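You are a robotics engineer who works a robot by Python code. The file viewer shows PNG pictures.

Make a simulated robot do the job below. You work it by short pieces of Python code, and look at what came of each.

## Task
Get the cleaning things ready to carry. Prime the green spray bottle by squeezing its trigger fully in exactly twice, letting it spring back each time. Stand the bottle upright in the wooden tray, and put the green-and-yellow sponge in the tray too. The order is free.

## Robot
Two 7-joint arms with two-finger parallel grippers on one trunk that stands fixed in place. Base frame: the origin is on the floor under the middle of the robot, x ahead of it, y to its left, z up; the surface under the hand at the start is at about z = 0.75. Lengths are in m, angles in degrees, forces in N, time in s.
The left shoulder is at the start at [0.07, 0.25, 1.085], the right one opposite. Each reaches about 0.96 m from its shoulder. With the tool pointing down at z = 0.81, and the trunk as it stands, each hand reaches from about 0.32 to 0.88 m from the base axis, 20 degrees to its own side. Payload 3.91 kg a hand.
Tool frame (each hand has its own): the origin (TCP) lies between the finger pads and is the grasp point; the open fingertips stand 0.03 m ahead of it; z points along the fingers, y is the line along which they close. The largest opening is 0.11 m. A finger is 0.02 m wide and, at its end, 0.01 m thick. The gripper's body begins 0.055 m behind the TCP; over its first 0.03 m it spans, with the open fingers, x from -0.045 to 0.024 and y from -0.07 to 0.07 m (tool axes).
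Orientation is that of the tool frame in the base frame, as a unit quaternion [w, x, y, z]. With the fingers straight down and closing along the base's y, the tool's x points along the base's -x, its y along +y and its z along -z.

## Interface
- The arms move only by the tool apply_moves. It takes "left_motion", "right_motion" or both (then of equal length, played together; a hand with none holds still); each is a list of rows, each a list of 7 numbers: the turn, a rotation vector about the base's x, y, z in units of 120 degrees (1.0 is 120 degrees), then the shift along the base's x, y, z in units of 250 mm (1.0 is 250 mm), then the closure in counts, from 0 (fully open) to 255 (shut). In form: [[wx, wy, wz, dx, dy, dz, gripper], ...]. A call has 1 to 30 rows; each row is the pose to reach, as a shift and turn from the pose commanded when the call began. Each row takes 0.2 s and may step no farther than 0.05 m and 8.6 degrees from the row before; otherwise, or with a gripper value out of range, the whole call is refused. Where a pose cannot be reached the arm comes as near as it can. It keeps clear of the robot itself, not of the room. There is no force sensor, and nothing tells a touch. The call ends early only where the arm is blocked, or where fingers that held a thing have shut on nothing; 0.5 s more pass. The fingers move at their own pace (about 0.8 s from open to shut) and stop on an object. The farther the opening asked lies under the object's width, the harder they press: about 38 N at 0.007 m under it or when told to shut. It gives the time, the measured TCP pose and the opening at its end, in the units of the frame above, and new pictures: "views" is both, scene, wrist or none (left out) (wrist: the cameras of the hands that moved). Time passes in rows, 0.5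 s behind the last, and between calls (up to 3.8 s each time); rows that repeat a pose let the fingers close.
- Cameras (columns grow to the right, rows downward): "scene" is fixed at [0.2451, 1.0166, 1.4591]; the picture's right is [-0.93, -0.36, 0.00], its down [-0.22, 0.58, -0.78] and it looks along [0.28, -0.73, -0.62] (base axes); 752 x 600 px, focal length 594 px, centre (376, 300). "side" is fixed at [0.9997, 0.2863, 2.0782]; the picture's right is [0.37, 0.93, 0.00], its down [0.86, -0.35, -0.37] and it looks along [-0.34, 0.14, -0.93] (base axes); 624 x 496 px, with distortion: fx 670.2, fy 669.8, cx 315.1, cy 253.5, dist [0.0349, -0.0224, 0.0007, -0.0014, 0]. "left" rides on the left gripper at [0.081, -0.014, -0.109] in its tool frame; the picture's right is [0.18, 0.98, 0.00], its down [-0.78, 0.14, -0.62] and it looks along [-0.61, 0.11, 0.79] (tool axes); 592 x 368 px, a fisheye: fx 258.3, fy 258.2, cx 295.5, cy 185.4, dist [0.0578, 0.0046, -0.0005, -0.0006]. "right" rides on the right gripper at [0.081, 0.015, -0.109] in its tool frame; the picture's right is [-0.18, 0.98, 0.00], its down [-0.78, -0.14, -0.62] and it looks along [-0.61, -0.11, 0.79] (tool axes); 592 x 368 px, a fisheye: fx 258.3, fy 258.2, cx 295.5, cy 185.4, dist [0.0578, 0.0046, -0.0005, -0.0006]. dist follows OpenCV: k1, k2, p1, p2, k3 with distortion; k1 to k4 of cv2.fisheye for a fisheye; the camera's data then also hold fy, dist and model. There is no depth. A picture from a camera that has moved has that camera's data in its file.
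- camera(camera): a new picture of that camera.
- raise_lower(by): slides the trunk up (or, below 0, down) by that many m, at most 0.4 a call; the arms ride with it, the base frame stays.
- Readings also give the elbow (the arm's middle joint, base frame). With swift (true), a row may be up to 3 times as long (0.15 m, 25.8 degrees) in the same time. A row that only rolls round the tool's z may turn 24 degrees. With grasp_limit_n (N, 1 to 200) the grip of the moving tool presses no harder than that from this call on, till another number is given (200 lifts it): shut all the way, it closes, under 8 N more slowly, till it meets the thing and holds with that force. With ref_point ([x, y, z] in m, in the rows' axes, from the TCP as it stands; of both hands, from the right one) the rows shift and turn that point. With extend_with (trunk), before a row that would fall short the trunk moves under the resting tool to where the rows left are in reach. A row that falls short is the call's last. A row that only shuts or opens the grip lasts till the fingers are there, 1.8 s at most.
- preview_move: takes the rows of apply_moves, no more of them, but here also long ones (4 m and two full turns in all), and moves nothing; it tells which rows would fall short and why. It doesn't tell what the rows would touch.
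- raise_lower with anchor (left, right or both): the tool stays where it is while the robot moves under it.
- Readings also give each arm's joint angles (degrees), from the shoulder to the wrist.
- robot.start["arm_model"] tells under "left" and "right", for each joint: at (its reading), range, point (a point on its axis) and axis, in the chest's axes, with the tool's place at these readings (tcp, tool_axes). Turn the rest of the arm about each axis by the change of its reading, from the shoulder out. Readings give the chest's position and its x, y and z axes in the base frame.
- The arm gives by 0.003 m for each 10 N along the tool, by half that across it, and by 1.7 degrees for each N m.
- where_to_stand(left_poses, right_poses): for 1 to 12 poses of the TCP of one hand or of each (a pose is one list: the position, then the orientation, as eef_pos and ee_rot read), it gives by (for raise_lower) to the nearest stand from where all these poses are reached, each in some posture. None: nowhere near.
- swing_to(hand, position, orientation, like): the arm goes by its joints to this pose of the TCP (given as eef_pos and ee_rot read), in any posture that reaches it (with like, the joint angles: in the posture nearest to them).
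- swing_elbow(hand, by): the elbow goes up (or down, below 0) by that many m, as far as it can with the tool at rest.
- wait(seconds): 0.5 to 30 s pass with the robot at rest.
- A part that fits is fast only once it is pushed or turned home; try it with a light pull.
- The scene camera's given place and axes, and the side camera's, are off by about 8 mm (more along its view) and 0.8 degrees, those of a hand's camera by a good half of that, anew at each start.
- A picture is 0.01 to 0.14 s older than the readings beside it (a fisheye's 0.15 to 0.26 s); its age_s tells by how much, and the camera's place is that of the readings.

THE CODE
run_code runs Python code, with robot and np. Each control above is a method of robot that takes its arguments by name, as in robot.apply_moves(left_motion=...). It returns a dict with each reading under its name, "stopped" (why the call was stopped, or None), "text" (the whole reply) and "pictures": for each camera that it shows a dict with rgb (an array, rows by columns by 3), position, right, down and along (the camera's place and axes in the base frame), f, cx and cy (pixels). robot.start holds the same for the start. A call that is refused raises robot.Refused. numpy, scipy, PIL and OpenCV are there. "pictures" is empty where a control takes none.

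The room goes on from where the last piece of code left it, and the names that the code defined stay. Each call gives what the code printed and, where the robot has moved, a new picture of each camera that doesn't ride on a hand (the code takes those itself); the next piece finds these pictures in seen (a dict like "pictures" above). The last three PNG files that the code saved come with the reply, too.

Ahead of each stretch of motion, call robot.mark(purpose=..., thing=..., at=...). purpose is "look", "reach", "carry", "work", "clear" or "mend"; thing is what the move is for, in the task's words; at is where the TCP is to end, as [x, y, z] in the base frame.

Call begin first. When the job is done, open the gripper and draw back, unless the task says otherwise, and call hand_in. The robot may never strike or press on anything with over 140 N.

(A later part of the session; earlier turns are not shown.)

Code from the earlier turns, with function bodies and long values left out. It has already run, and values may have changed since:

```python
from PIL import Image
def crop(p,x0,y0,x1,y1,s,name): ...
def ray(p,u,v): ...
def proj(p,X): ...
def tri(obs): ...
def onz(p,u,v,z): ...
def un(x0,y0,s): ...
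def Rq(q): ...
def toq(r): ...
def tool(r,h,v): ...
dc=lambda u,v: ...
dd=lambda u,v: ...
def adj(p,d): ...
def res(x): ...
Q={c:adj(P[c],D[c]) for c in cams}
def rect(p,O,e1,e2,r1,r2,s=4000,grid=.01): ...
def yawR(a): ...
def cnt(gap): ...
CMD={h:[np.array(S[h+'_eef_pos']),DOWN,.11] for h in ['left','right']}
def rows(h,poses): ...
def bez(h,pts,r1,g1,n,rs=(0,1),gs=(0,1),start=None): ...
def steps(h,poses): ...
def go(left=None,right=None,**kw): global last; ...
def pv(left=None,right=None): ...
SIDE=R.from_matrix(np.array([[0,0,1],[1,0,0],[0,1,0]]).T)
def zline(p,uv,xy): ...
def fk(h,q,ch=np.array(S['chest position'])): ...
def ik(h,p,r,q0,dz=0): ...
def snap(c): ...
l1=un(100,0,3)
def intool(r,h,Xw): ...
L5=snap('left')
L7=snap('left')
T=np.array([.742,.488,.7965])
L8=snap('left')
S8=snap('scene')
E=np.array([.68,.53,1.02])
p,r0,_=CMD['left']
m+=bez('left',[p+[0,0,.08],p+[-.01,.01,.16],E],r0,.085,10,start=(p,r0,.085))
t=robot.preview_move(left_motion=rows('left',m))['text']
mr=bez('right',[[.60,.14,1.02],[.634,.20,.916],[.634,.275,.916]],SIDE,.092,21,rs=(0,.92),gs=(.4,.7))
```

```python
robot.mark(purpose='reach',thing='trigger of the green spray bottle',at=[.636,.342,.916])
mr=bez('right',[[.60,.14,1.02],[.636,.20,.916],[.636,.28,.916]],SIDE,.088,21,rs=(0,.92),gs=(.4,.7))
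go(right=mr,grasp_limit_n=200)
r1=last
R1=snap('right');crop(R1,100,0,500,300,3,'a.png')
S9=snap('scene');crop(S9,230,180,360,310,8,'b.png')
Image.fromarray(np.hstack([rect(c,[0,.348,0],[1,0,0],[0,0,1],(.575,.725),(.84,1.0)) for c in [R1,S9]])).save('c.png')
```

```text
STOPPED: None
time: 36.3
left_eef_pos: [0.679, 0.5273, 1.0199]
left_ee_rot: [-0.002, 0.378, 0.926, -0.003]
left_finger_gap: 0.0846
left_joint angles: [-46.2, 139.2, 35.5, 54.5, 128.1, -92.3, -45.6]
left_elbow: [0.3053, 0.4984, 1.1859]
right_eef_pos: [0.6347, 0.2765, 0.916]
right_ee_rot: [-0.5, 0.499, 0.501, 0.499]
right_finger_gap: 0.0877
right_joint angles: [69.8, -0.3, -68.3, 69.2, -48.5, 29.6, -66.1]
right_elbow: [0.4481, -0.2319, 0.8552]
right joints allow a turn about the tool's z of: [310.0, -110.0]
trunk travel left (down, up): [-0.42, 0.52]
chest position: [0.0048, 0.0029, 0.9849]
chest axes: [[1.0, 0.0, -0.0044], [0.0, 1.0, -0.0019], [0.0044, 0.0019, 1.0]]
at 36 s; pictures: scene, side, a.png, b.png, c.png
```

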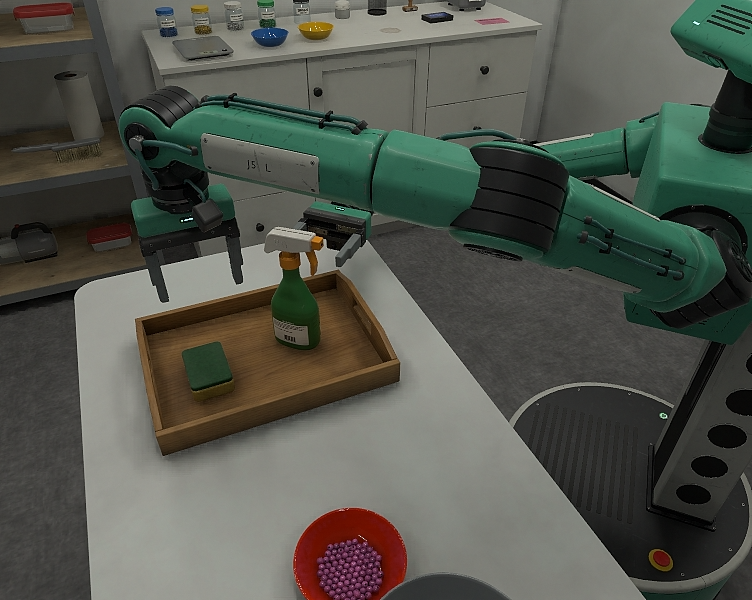

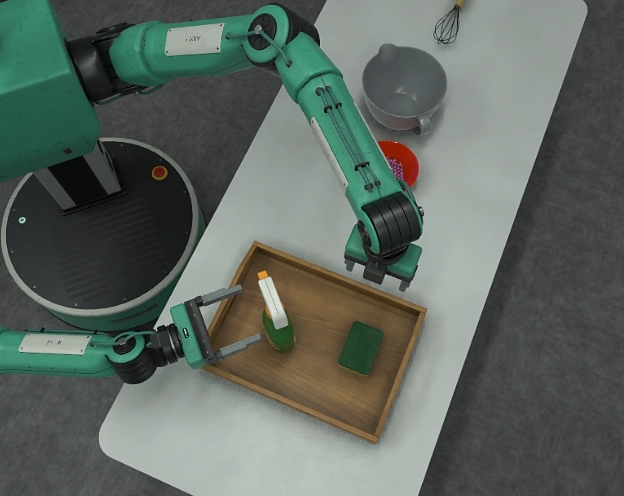

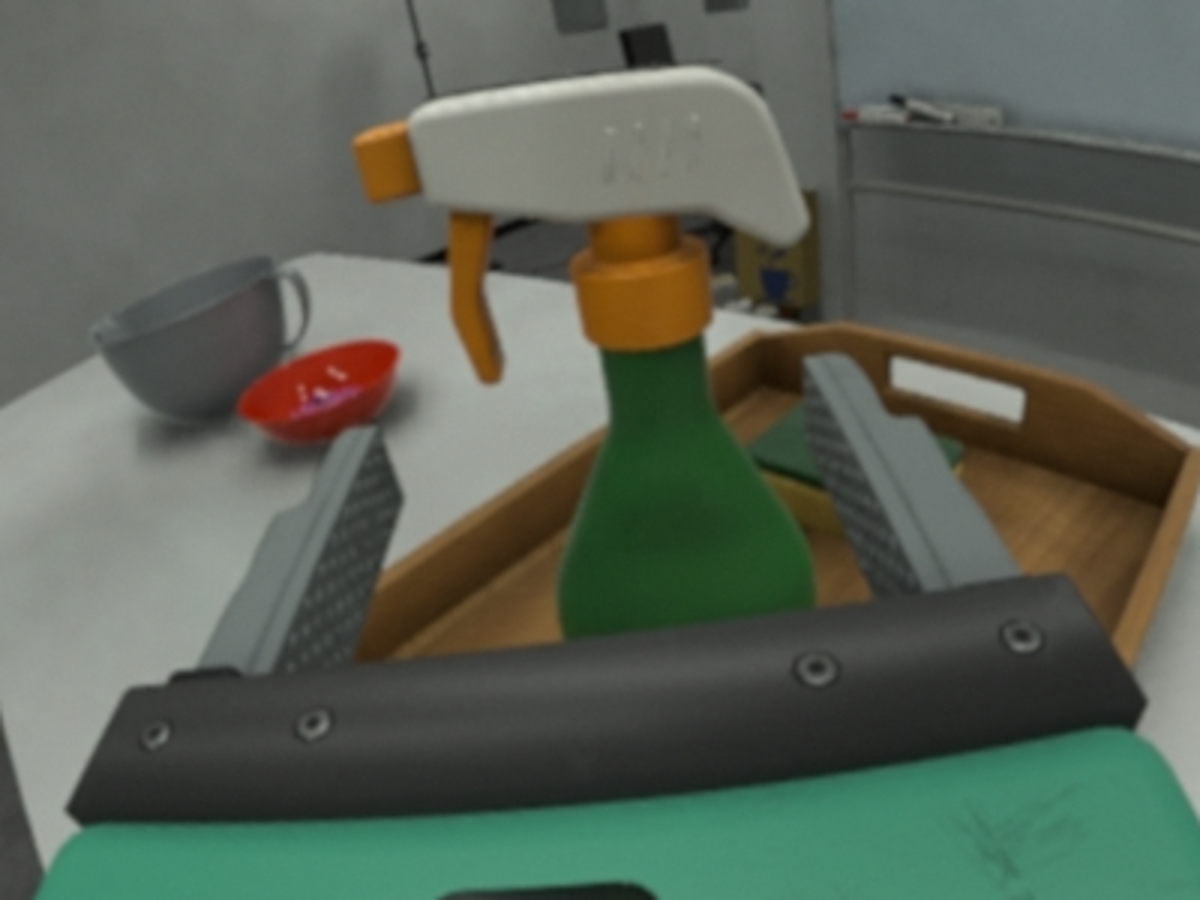

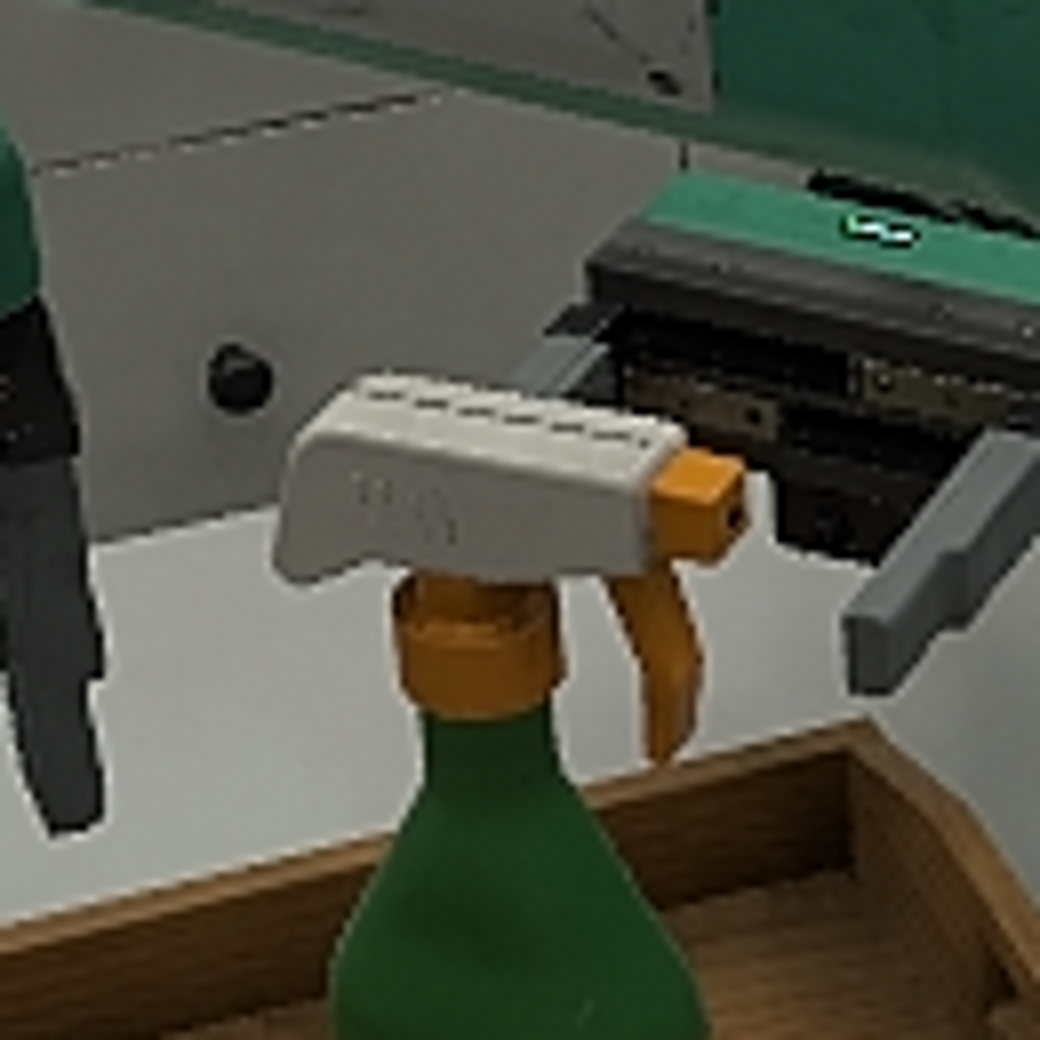

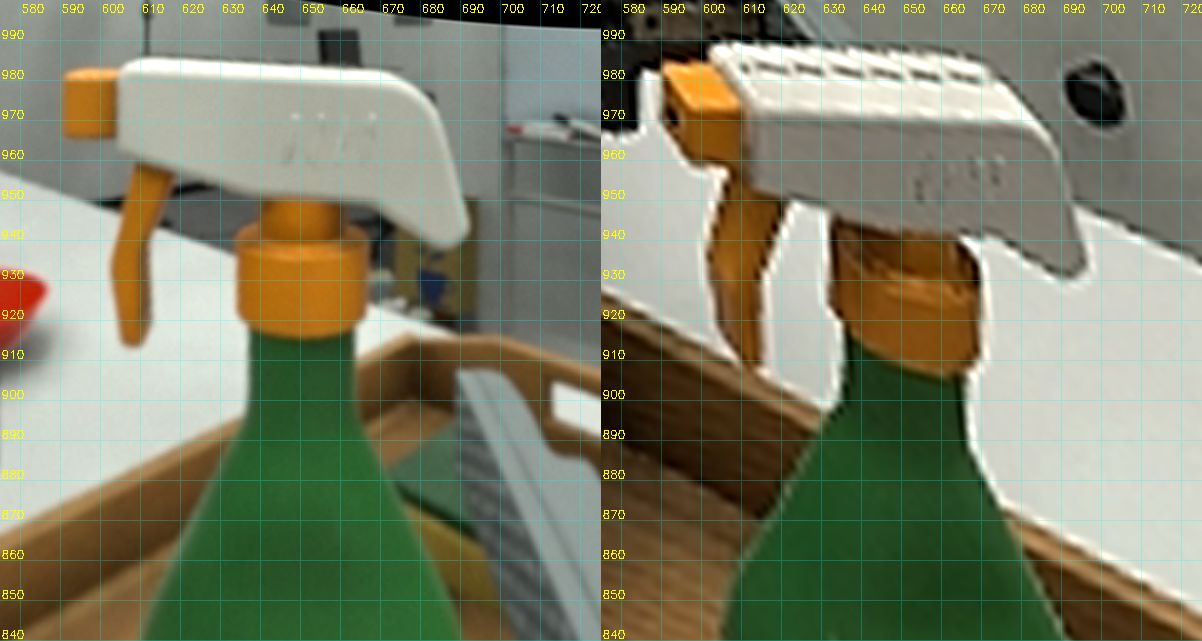

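```python
g=r1['right_finger_gap']/2
for v,uv in [([.01,-g,.03],(379,426)),([-.01,-g,.03],(403,497)),([.01,g,.03],(804,357)),([-.01,g,.03],(806,428))]:
    print(proj(R1,tool(r1,'right',v))[0],np.array(l1(*uv)))
robot.mark(purpose='reach',thing='trigger of the green spray bottle',at=[.636,.342,.923])
mr=bez('right',[[.6365,.30,.9225],[.6365,.32,.9225],[.6365,.343,.9225]],SIDE,.078,7,gs=(.5,1))
go(right=mr)
r2=last
R2=snap('right');crop(R2,100,0,500,300,3,'a.png')
S10=snap('scene');crop(S10,230,180,360,310,8,'b.png')
Image.fromarray(np.hstack([rect(c,[0,.348,0],[1,0,0],[0,0,1],(.575,.725),(.84,1.0)) for c in [R2,S10]])).save('c.png')
```

```text
[225.7932 143.5301] [225.8333 141.5   ]
[235.2867 168.8934] [233.8333 165.1667]
[365.1955 120.8015] [367.5 118.5]
[366.2474 148.9194] [368.1667 142.1667]
STOPPED: None
time: 38.0
left_eef_pos: [0.6791, 0.5275, 1.0198]
left_ee_rot: [-0.002, 0.378, 0.926, -0.003]
left_finger_gap: 0.0846
left_joint angles: [-46.1, 139.2, 35.5, 54.6, 128.1, -92.3, -45.5]
left_elbow: [0.3063, 0.503, 1.1896]
right_eef_pos: [0.6356, 0.3404, 0.9239]
right_ee_rot: [-0.5, 0.501, 0.5, 0.5]
right_finger_gap: 0.0777
right_joint angles: [71.3, -9.6, -67.6, 58.8, -48.8, 29.9, -68.0]
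right_elbow: [0.4418, -0.165, 0.8672]
right joints allow a turn about the tool's z of: [300.0, -110.0]
trunk travel left (down, up): [-0.42, 0.52]
chest position: [0.0048, 0.0034, 0.9849]
chest axes: [[1.0, -0.0001, -0.0044], [0.0, 1.0, -0.0023], [0.0044, 0.0023, 1.0]]
at 38 s; pictures: scene, side, a.png, b.png, c.png
```

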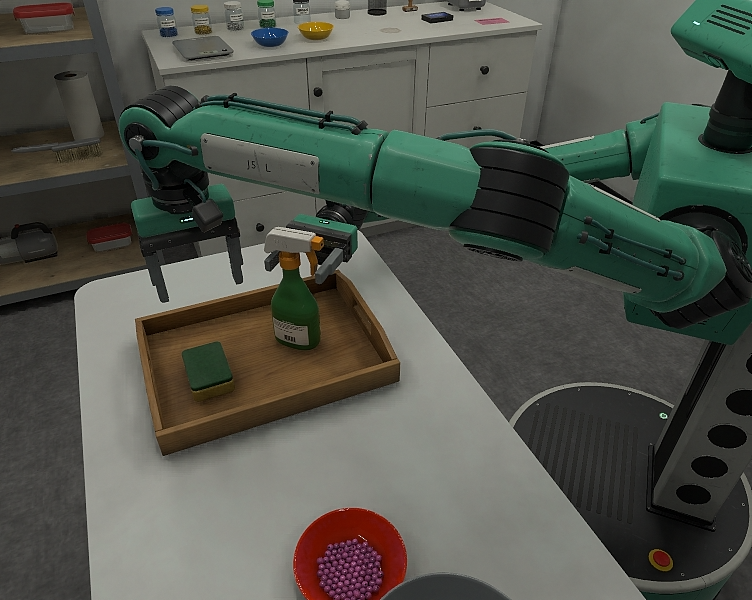

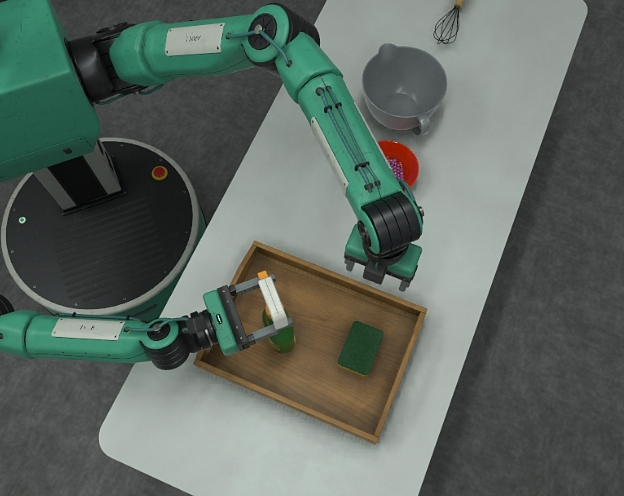

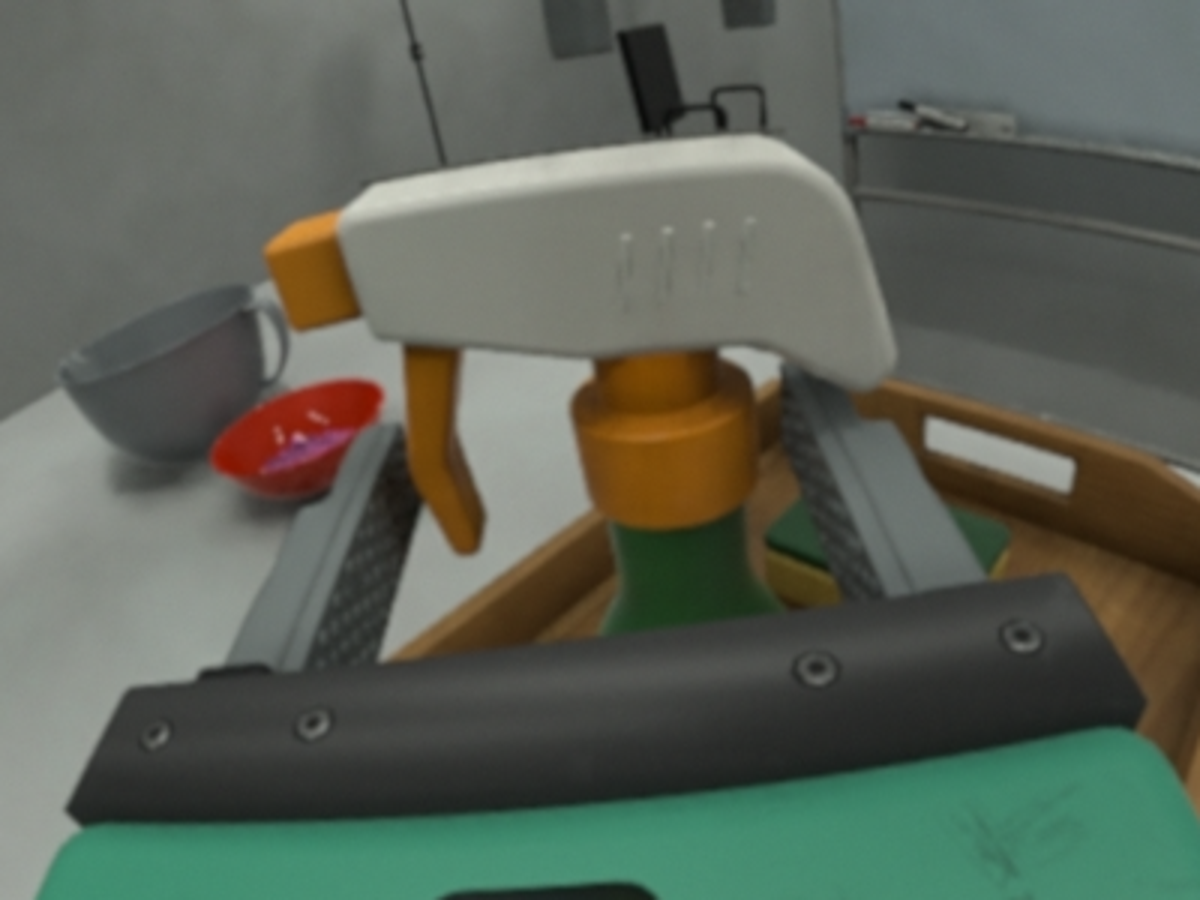

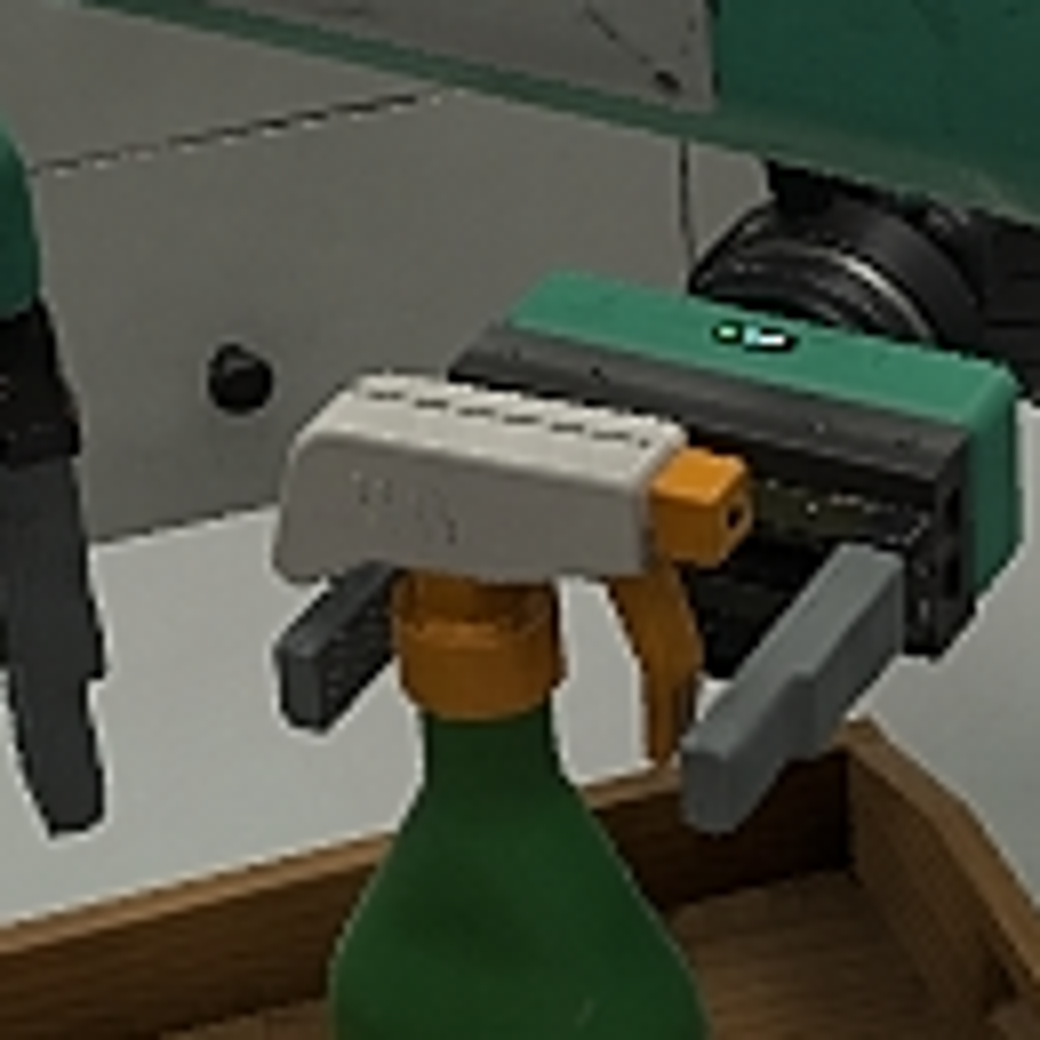

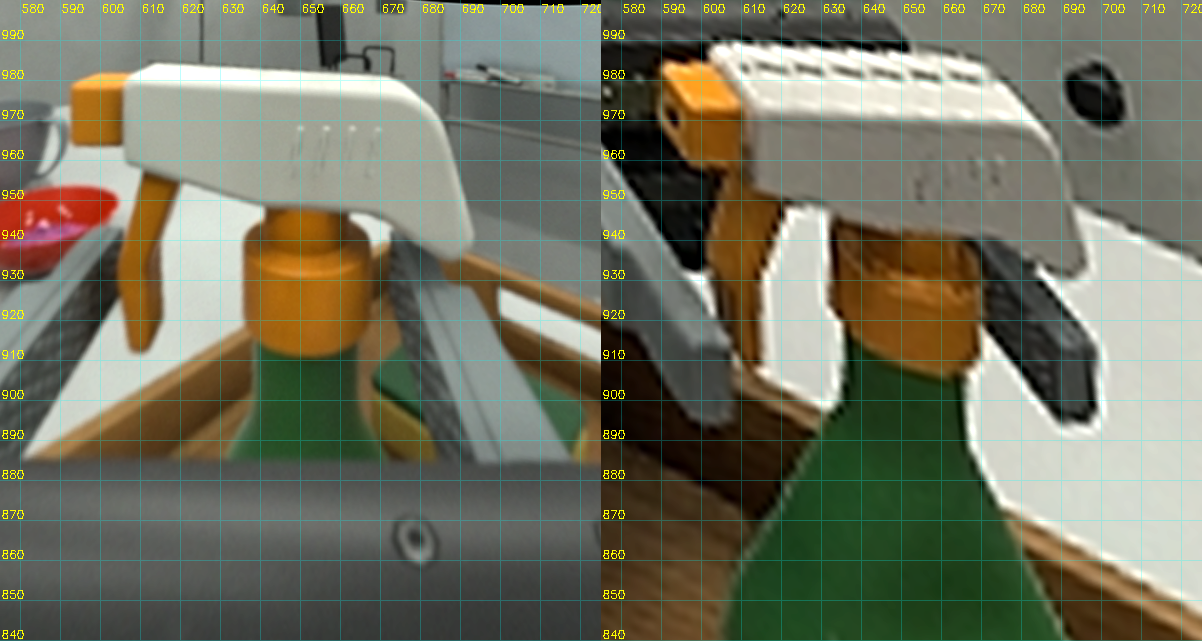

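```python
P0=CMD['right'][0].copy()
robot.mark(purpose='work',thing='trigger of the green spray bottle',at=list(P0+[.008,0,0]))
def sq(seq): return [(P0+[dx,0,0],SIDE,g) for g,dx in seq]
def look(tag):
    a=snap('right');s=snap('scene');H[tag]=(a,s,last)
    crop(a,100,0,500,300,3,'a.png');crop(s,235,200,365,360,6,'b.png')
    Image.fromarray(np.hstack([rect(c,[0,.348,0],[1,0,0],[0,0,1],(.575,.725),(.84,1.0)) for c in [a,s]])).save('c.png')
H={'rest':(R2,S10,r2)}
go(right=sq([(.071,0),(.065,0),(.061,.0007),(.057,.0023),(.053,.004),(.049,.0058)]))
look('1a')
```

```text
STOPPED: None
time: 40.0
left_eef_pos: [0.6789, 0.5275, 1.0199]
left_ee_rot: [-0.001, 0.378, 0.926, -0.003]
left_finger_gap: 0.0846
left_joint angles: [-46.2, 139.2, 35.5, 54.5, 128.1, -92.3, -45.6]
left_elbow: [0.3063, 0.503, 1.1896]
right_eef_pos: [0.6404, 0.3405, 0.9229]
right_ee_rot: [-0.5, 0.5, 0.5, 0.5]
right_finger_gap: 0.0529
right_joint angles: [71.3, -10.2, -66.8, 57.1, -48.5, 31.1, -69.1]
right_elbow: [0.4414, -0.16, 0.8679]
right joints allow a turn about the tool's z of: [300.0, -110.0]
trunk travel left (down, up): [-0.42, 0.52]
chest position: [0.0046, 0.0033, 0.9849]
chest axes: [[1.0, 0.0, -0.0042], [0.0, 1.0, -0.0023], [0.0042, 0.0023, 1.0]]
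at 40 s; pictures: scene, side, a.png, b.png, c.png
```

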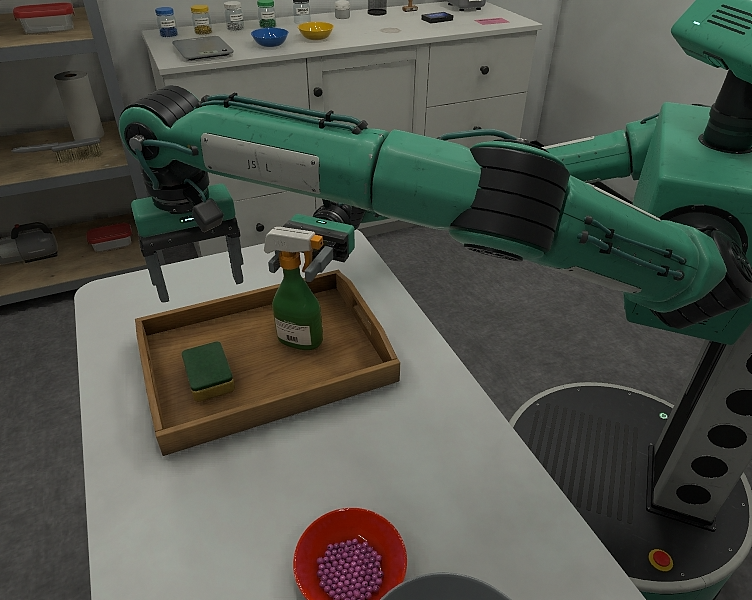

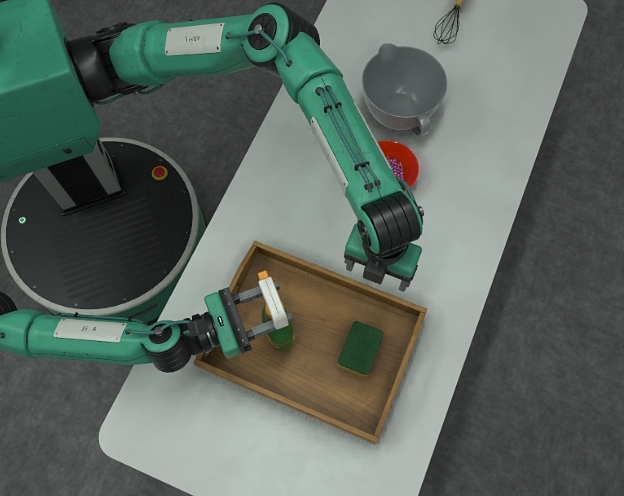

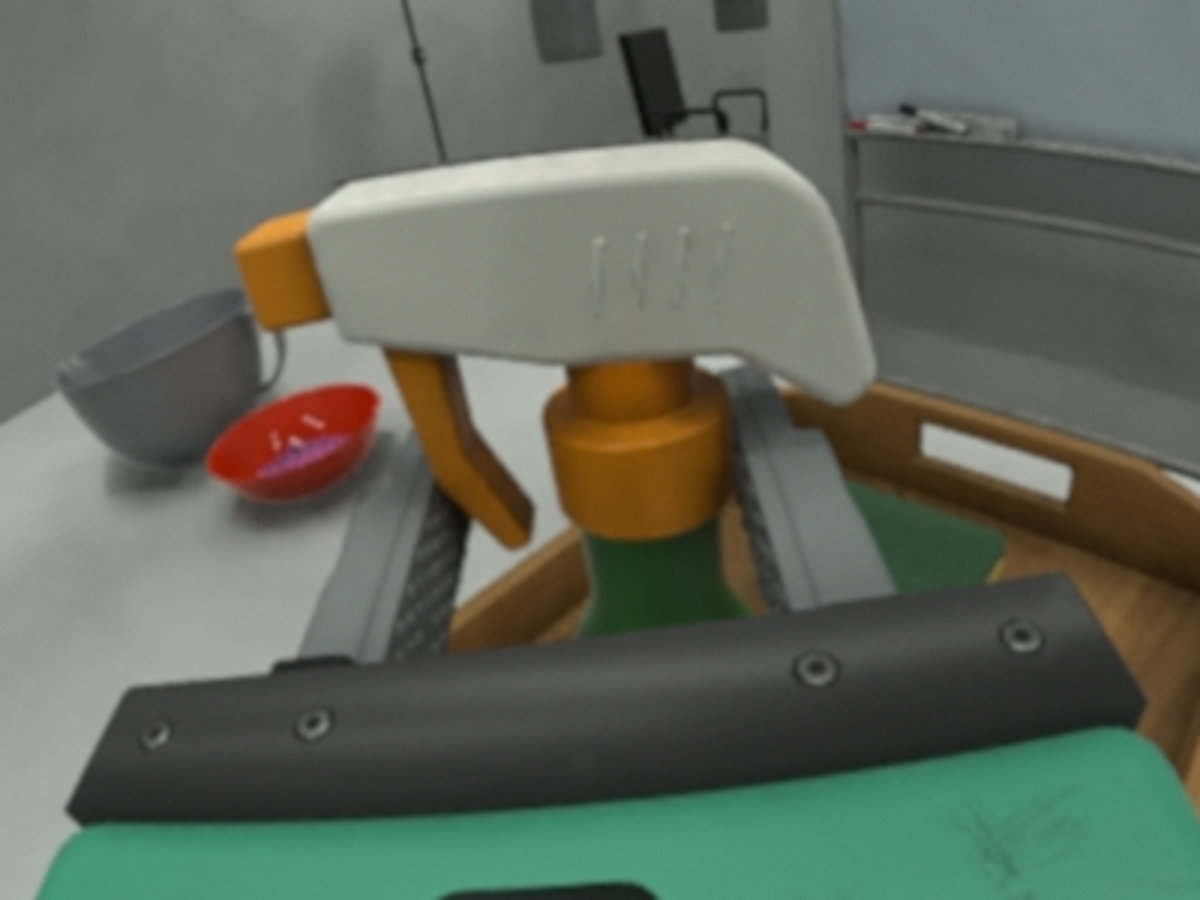

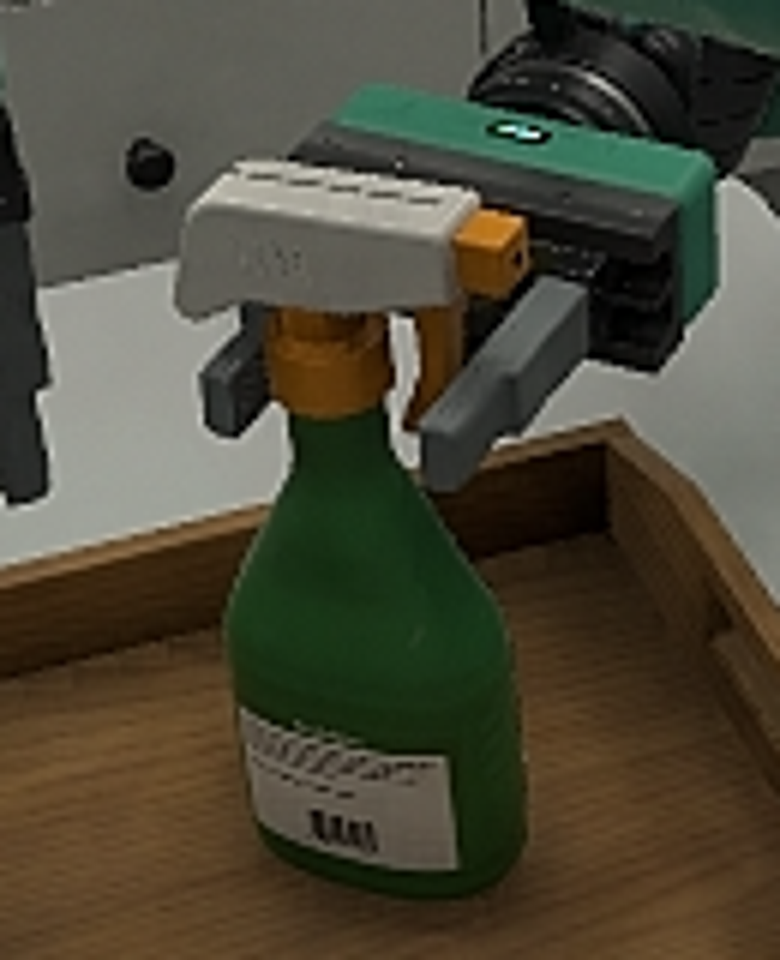

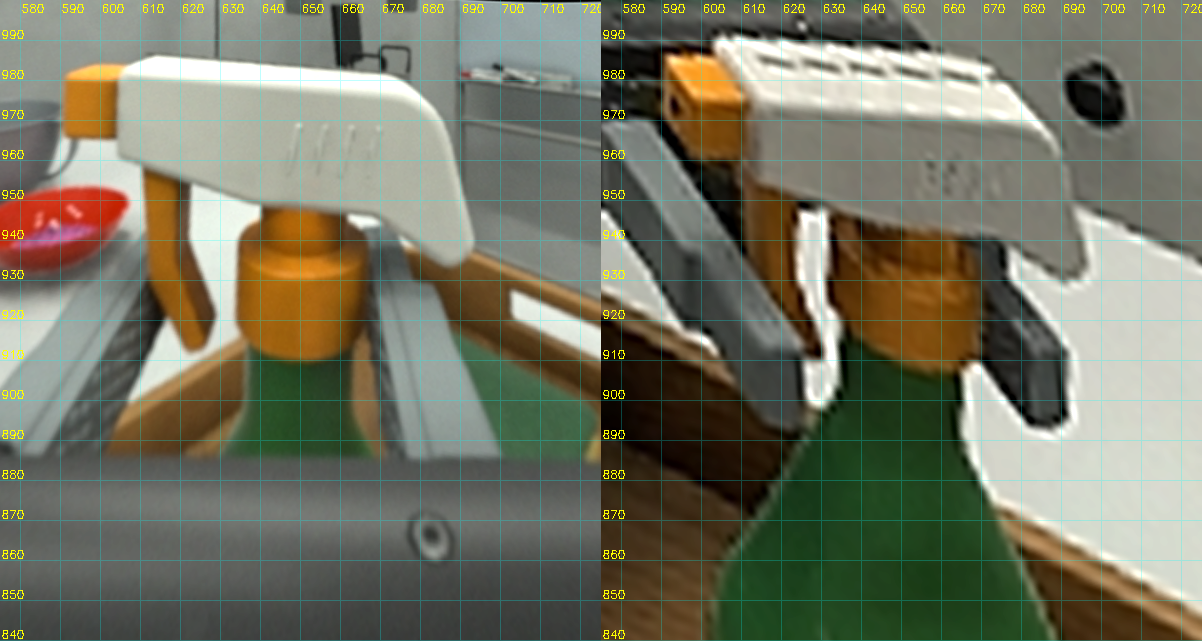

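```python
go(right=sq([(.0455,.0068)]))
look('1b')
```

```text
STOPPED: None
time: 40.7
left_eef_pos: [0.6789, 0.5273, 1.0199]
left_ee_rot: [-0.001, 0.378, 0.926, -0.003]
left_finger_gap: 0.0846
left_joint angles: [-46.2, 139.3, 35.5, 54.5, 128.1, -92.3, -45.6]
left_elbow: [0.3043, 0.5027, 1.1866]
right_eef_pos: [0.6419, 0.3409, 0.9235]
right_ee_rot: [-0.5, 0.502, 0.499, 0.499]
right_finger_gap: 0.0523
right_joint angles: [71.4, -10.4, -66.6, 56.8, -48.4, 31.4, -69.2]
right_elbow: [0.4435, -0.1587, 0.8658]
right joints allow a turn about the tool's z of: [300.0, -110.0]
trunk travel left (down, up): [-0.42, 0.52]
chest position: [0.0044, 0.0032, 0.9849]
chest axes: [[1.0, 0.0, -0.0041], [0.0, 1.0, -0.0021], [0.0041, 0.0021, 1.0]]
at 41 s; pictures: scene, side, a.png, b.png, c.png
```

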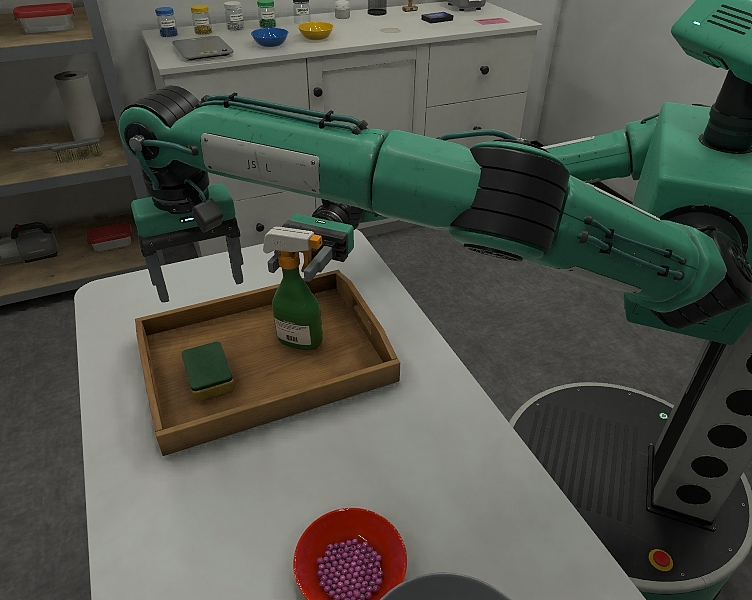

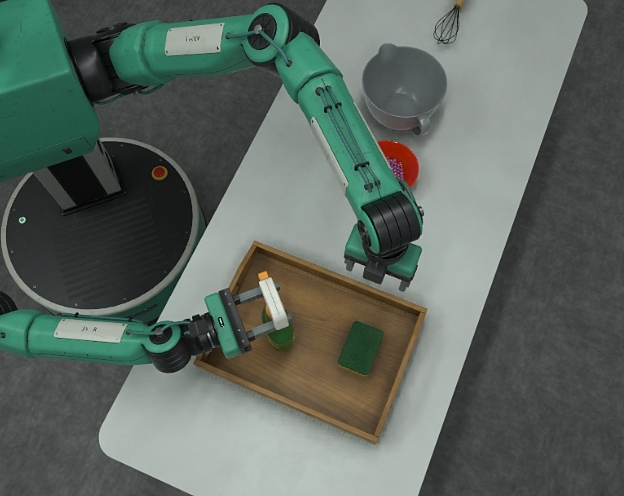

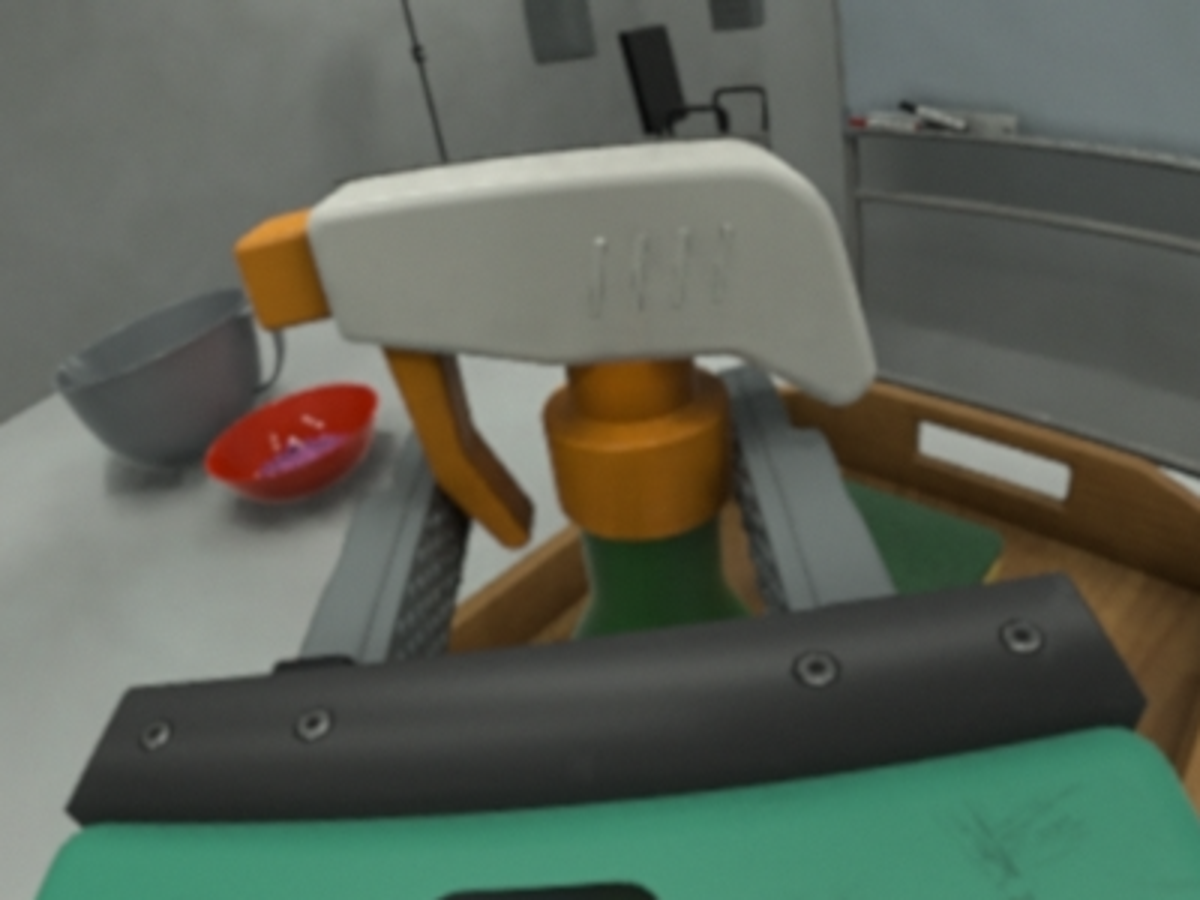

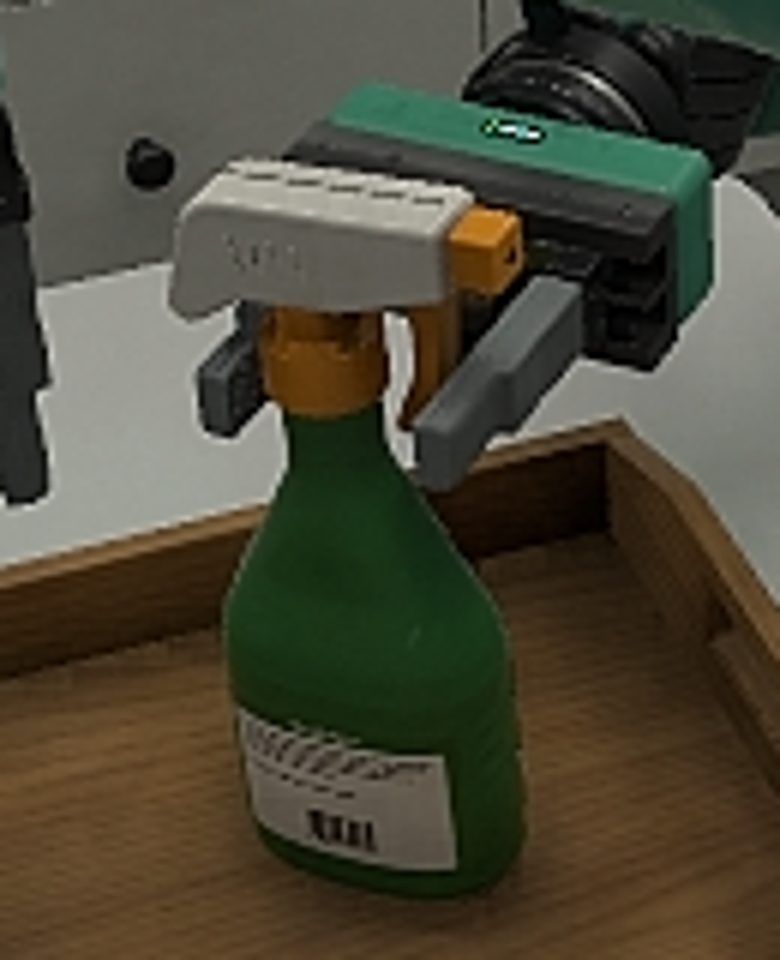

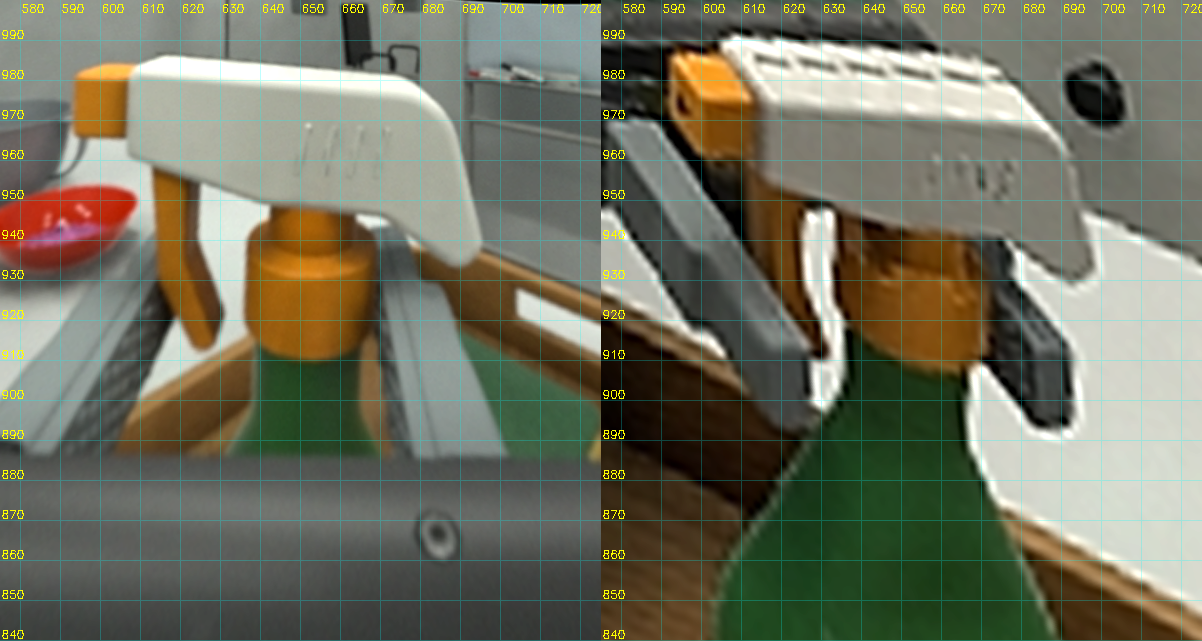

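```python
robot.mark(purpose='work',thing='trigger of the green spray bottle',at=list(P0+[-.001,0,0]))
go(right=sq([(.052,.0055),(.057,.003),(.062,.001),(.068,-.0005),(.075,-.001)]))
look('1r')
```

```text
STOPPED: None
time: 41.9
left_eef_pos: [0.6791, 0.5274, 1.0199]
left_ee_rot: [-0.001, 0.378, 0.926, -0.003]
left_finger_gap: 0.0846
left_joint angles: [-46.1, 139.2, 35.5, 54.6, 128.1, -92.3, -45.5]
left_elbow: [0.3027, 0.4992, 1.1926]
right_eef_pos: [0.6343, 0.3405, 0.9224]
right_ee_rot: [-0.5, 0.5, 0.5, 0.5]
right_finger_gap: 0.0749
right_joint angles: [71.1, -9.5, -67.4, 59.0, -48.9, 30.0, -68.3]
right_elbow: [0.4442, -0.1638, 0.8657]
right joints allow a turn about the tool's z of: [300.0, -110.0]
trunk travel left (down, up): [-0.42, 0.52]
chest position: [0.0048, 0.0033, 0.9849]
chest axes: [[1.0, 0.0, -0.0044], [0.0, 1.0, -0.0022], [0.0044, 0.0022, 1.0]]
at 42 s; pictures: scene, side, a.png, b.png, c.png
```

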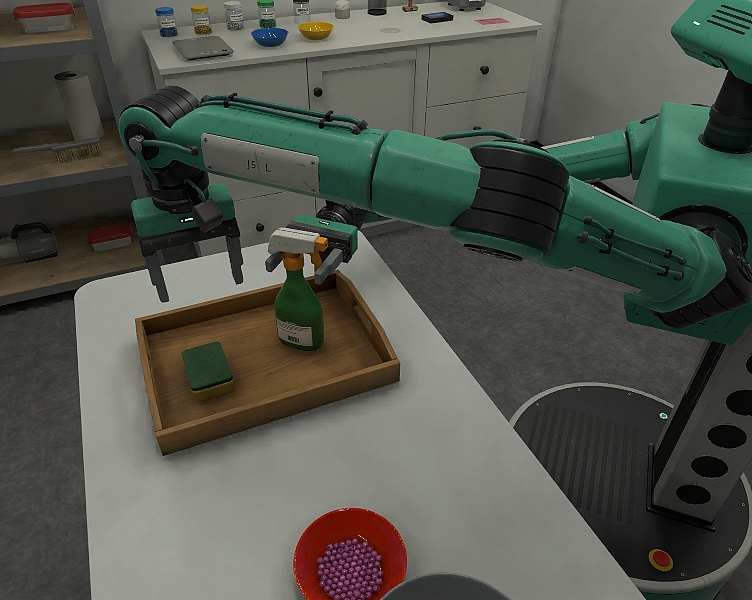

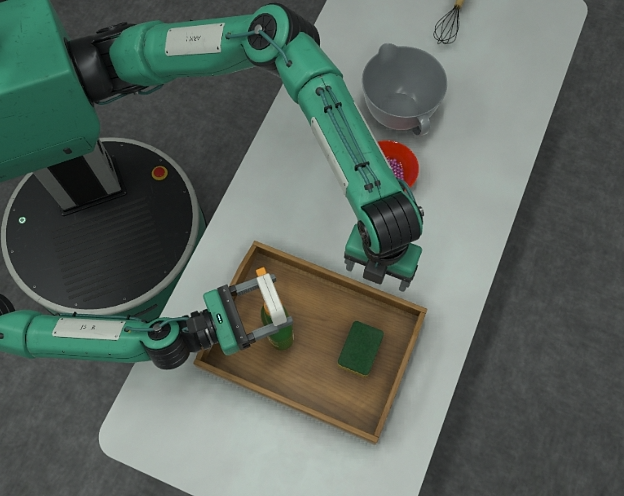

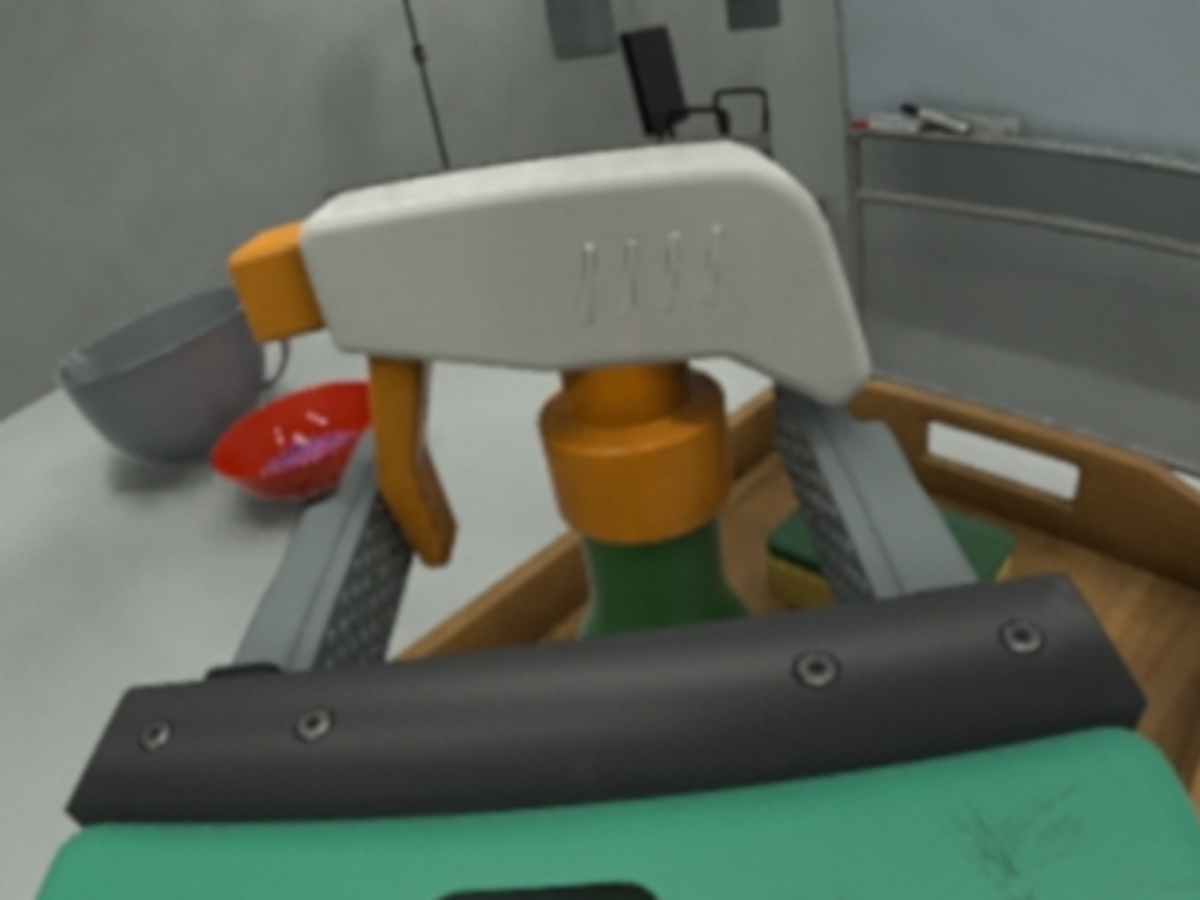

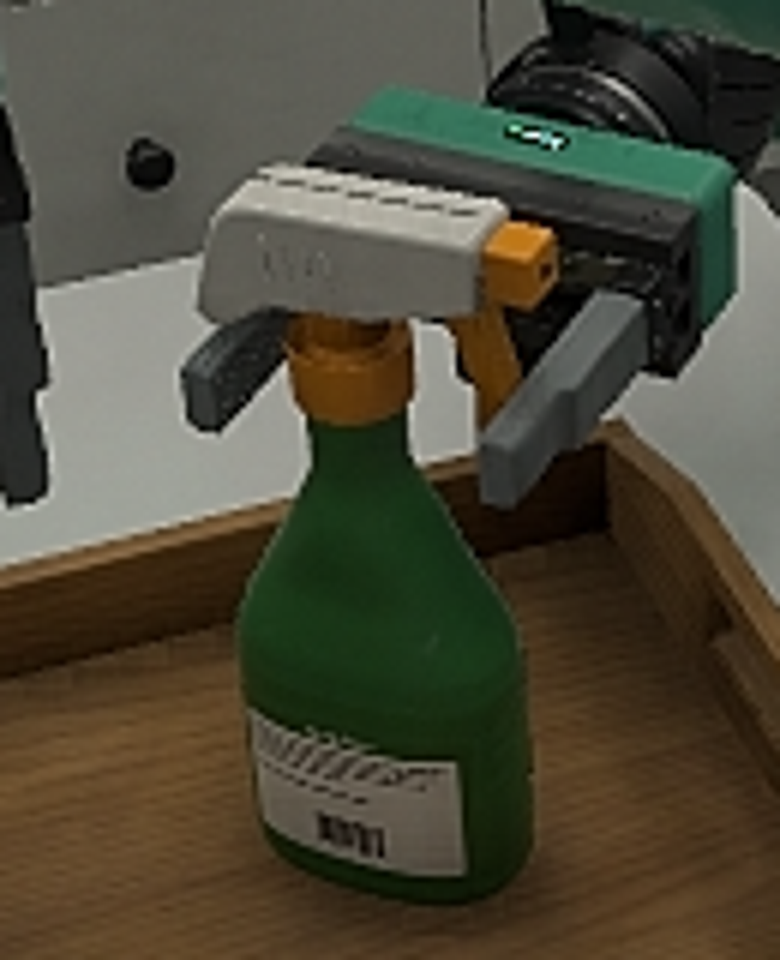

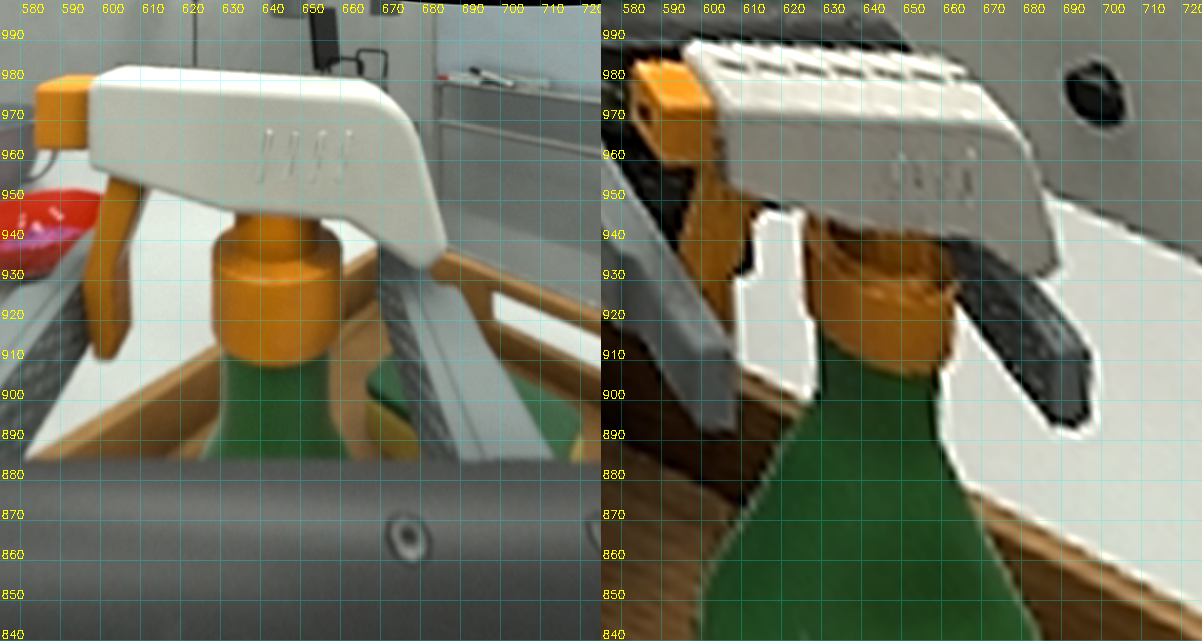

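```python
robot.mark(purpose='work',thing='trigger of the green spray bottle',at=list(P0+[-.001,0,0]))
go(right=sq([(.070,-.005),(.065,-.007),(.061,-.0063),(.057,-.0045),(.053,-.0027),(.049,-.001),(.044,-.001)]))
look('2')
```

```text
STOPPED: None
time: 44.4
left_eef_pos: [0.6793, 0.5273, 1.0198]
left_ee_rot: [-0.002, 0.378, 0.926, -0.003]
left_finger_gap: 0.0846
left_joint angles: [-46.1, 139.2, 35.5, 54.6, 128.1, -92.3, -45.5]
left_elbow: [0.3027, 0.4992, 1.1926]
right_eef_pos: [0.6345, 0.3417, 0.9232]
right_ee_rot: [-0.498, 0.499, 0.503, 0.5]
right_finger_gap: 0.0523
right_joint angles: [71.4, -9.6, -67.6, 58.9, -49.1, 30.1, -68.2]
right_elbow: [0.4439, -0.1673, 0.8654]
right joints allow a turn about the tool's z of: [300.0, -110.0]
trunk travel left (down, up): [-0.42, 0.52]
chest position: [0.005, 0.0034, 0.9848]
chest axes: [[1.0, -0.0001, -0.0047], [0.0001, 1.0, -0.0023], [0.0047, 0.0023, 1.0]]
at 44 s; pictures: scene, side, a.png, b.png, c.png
```

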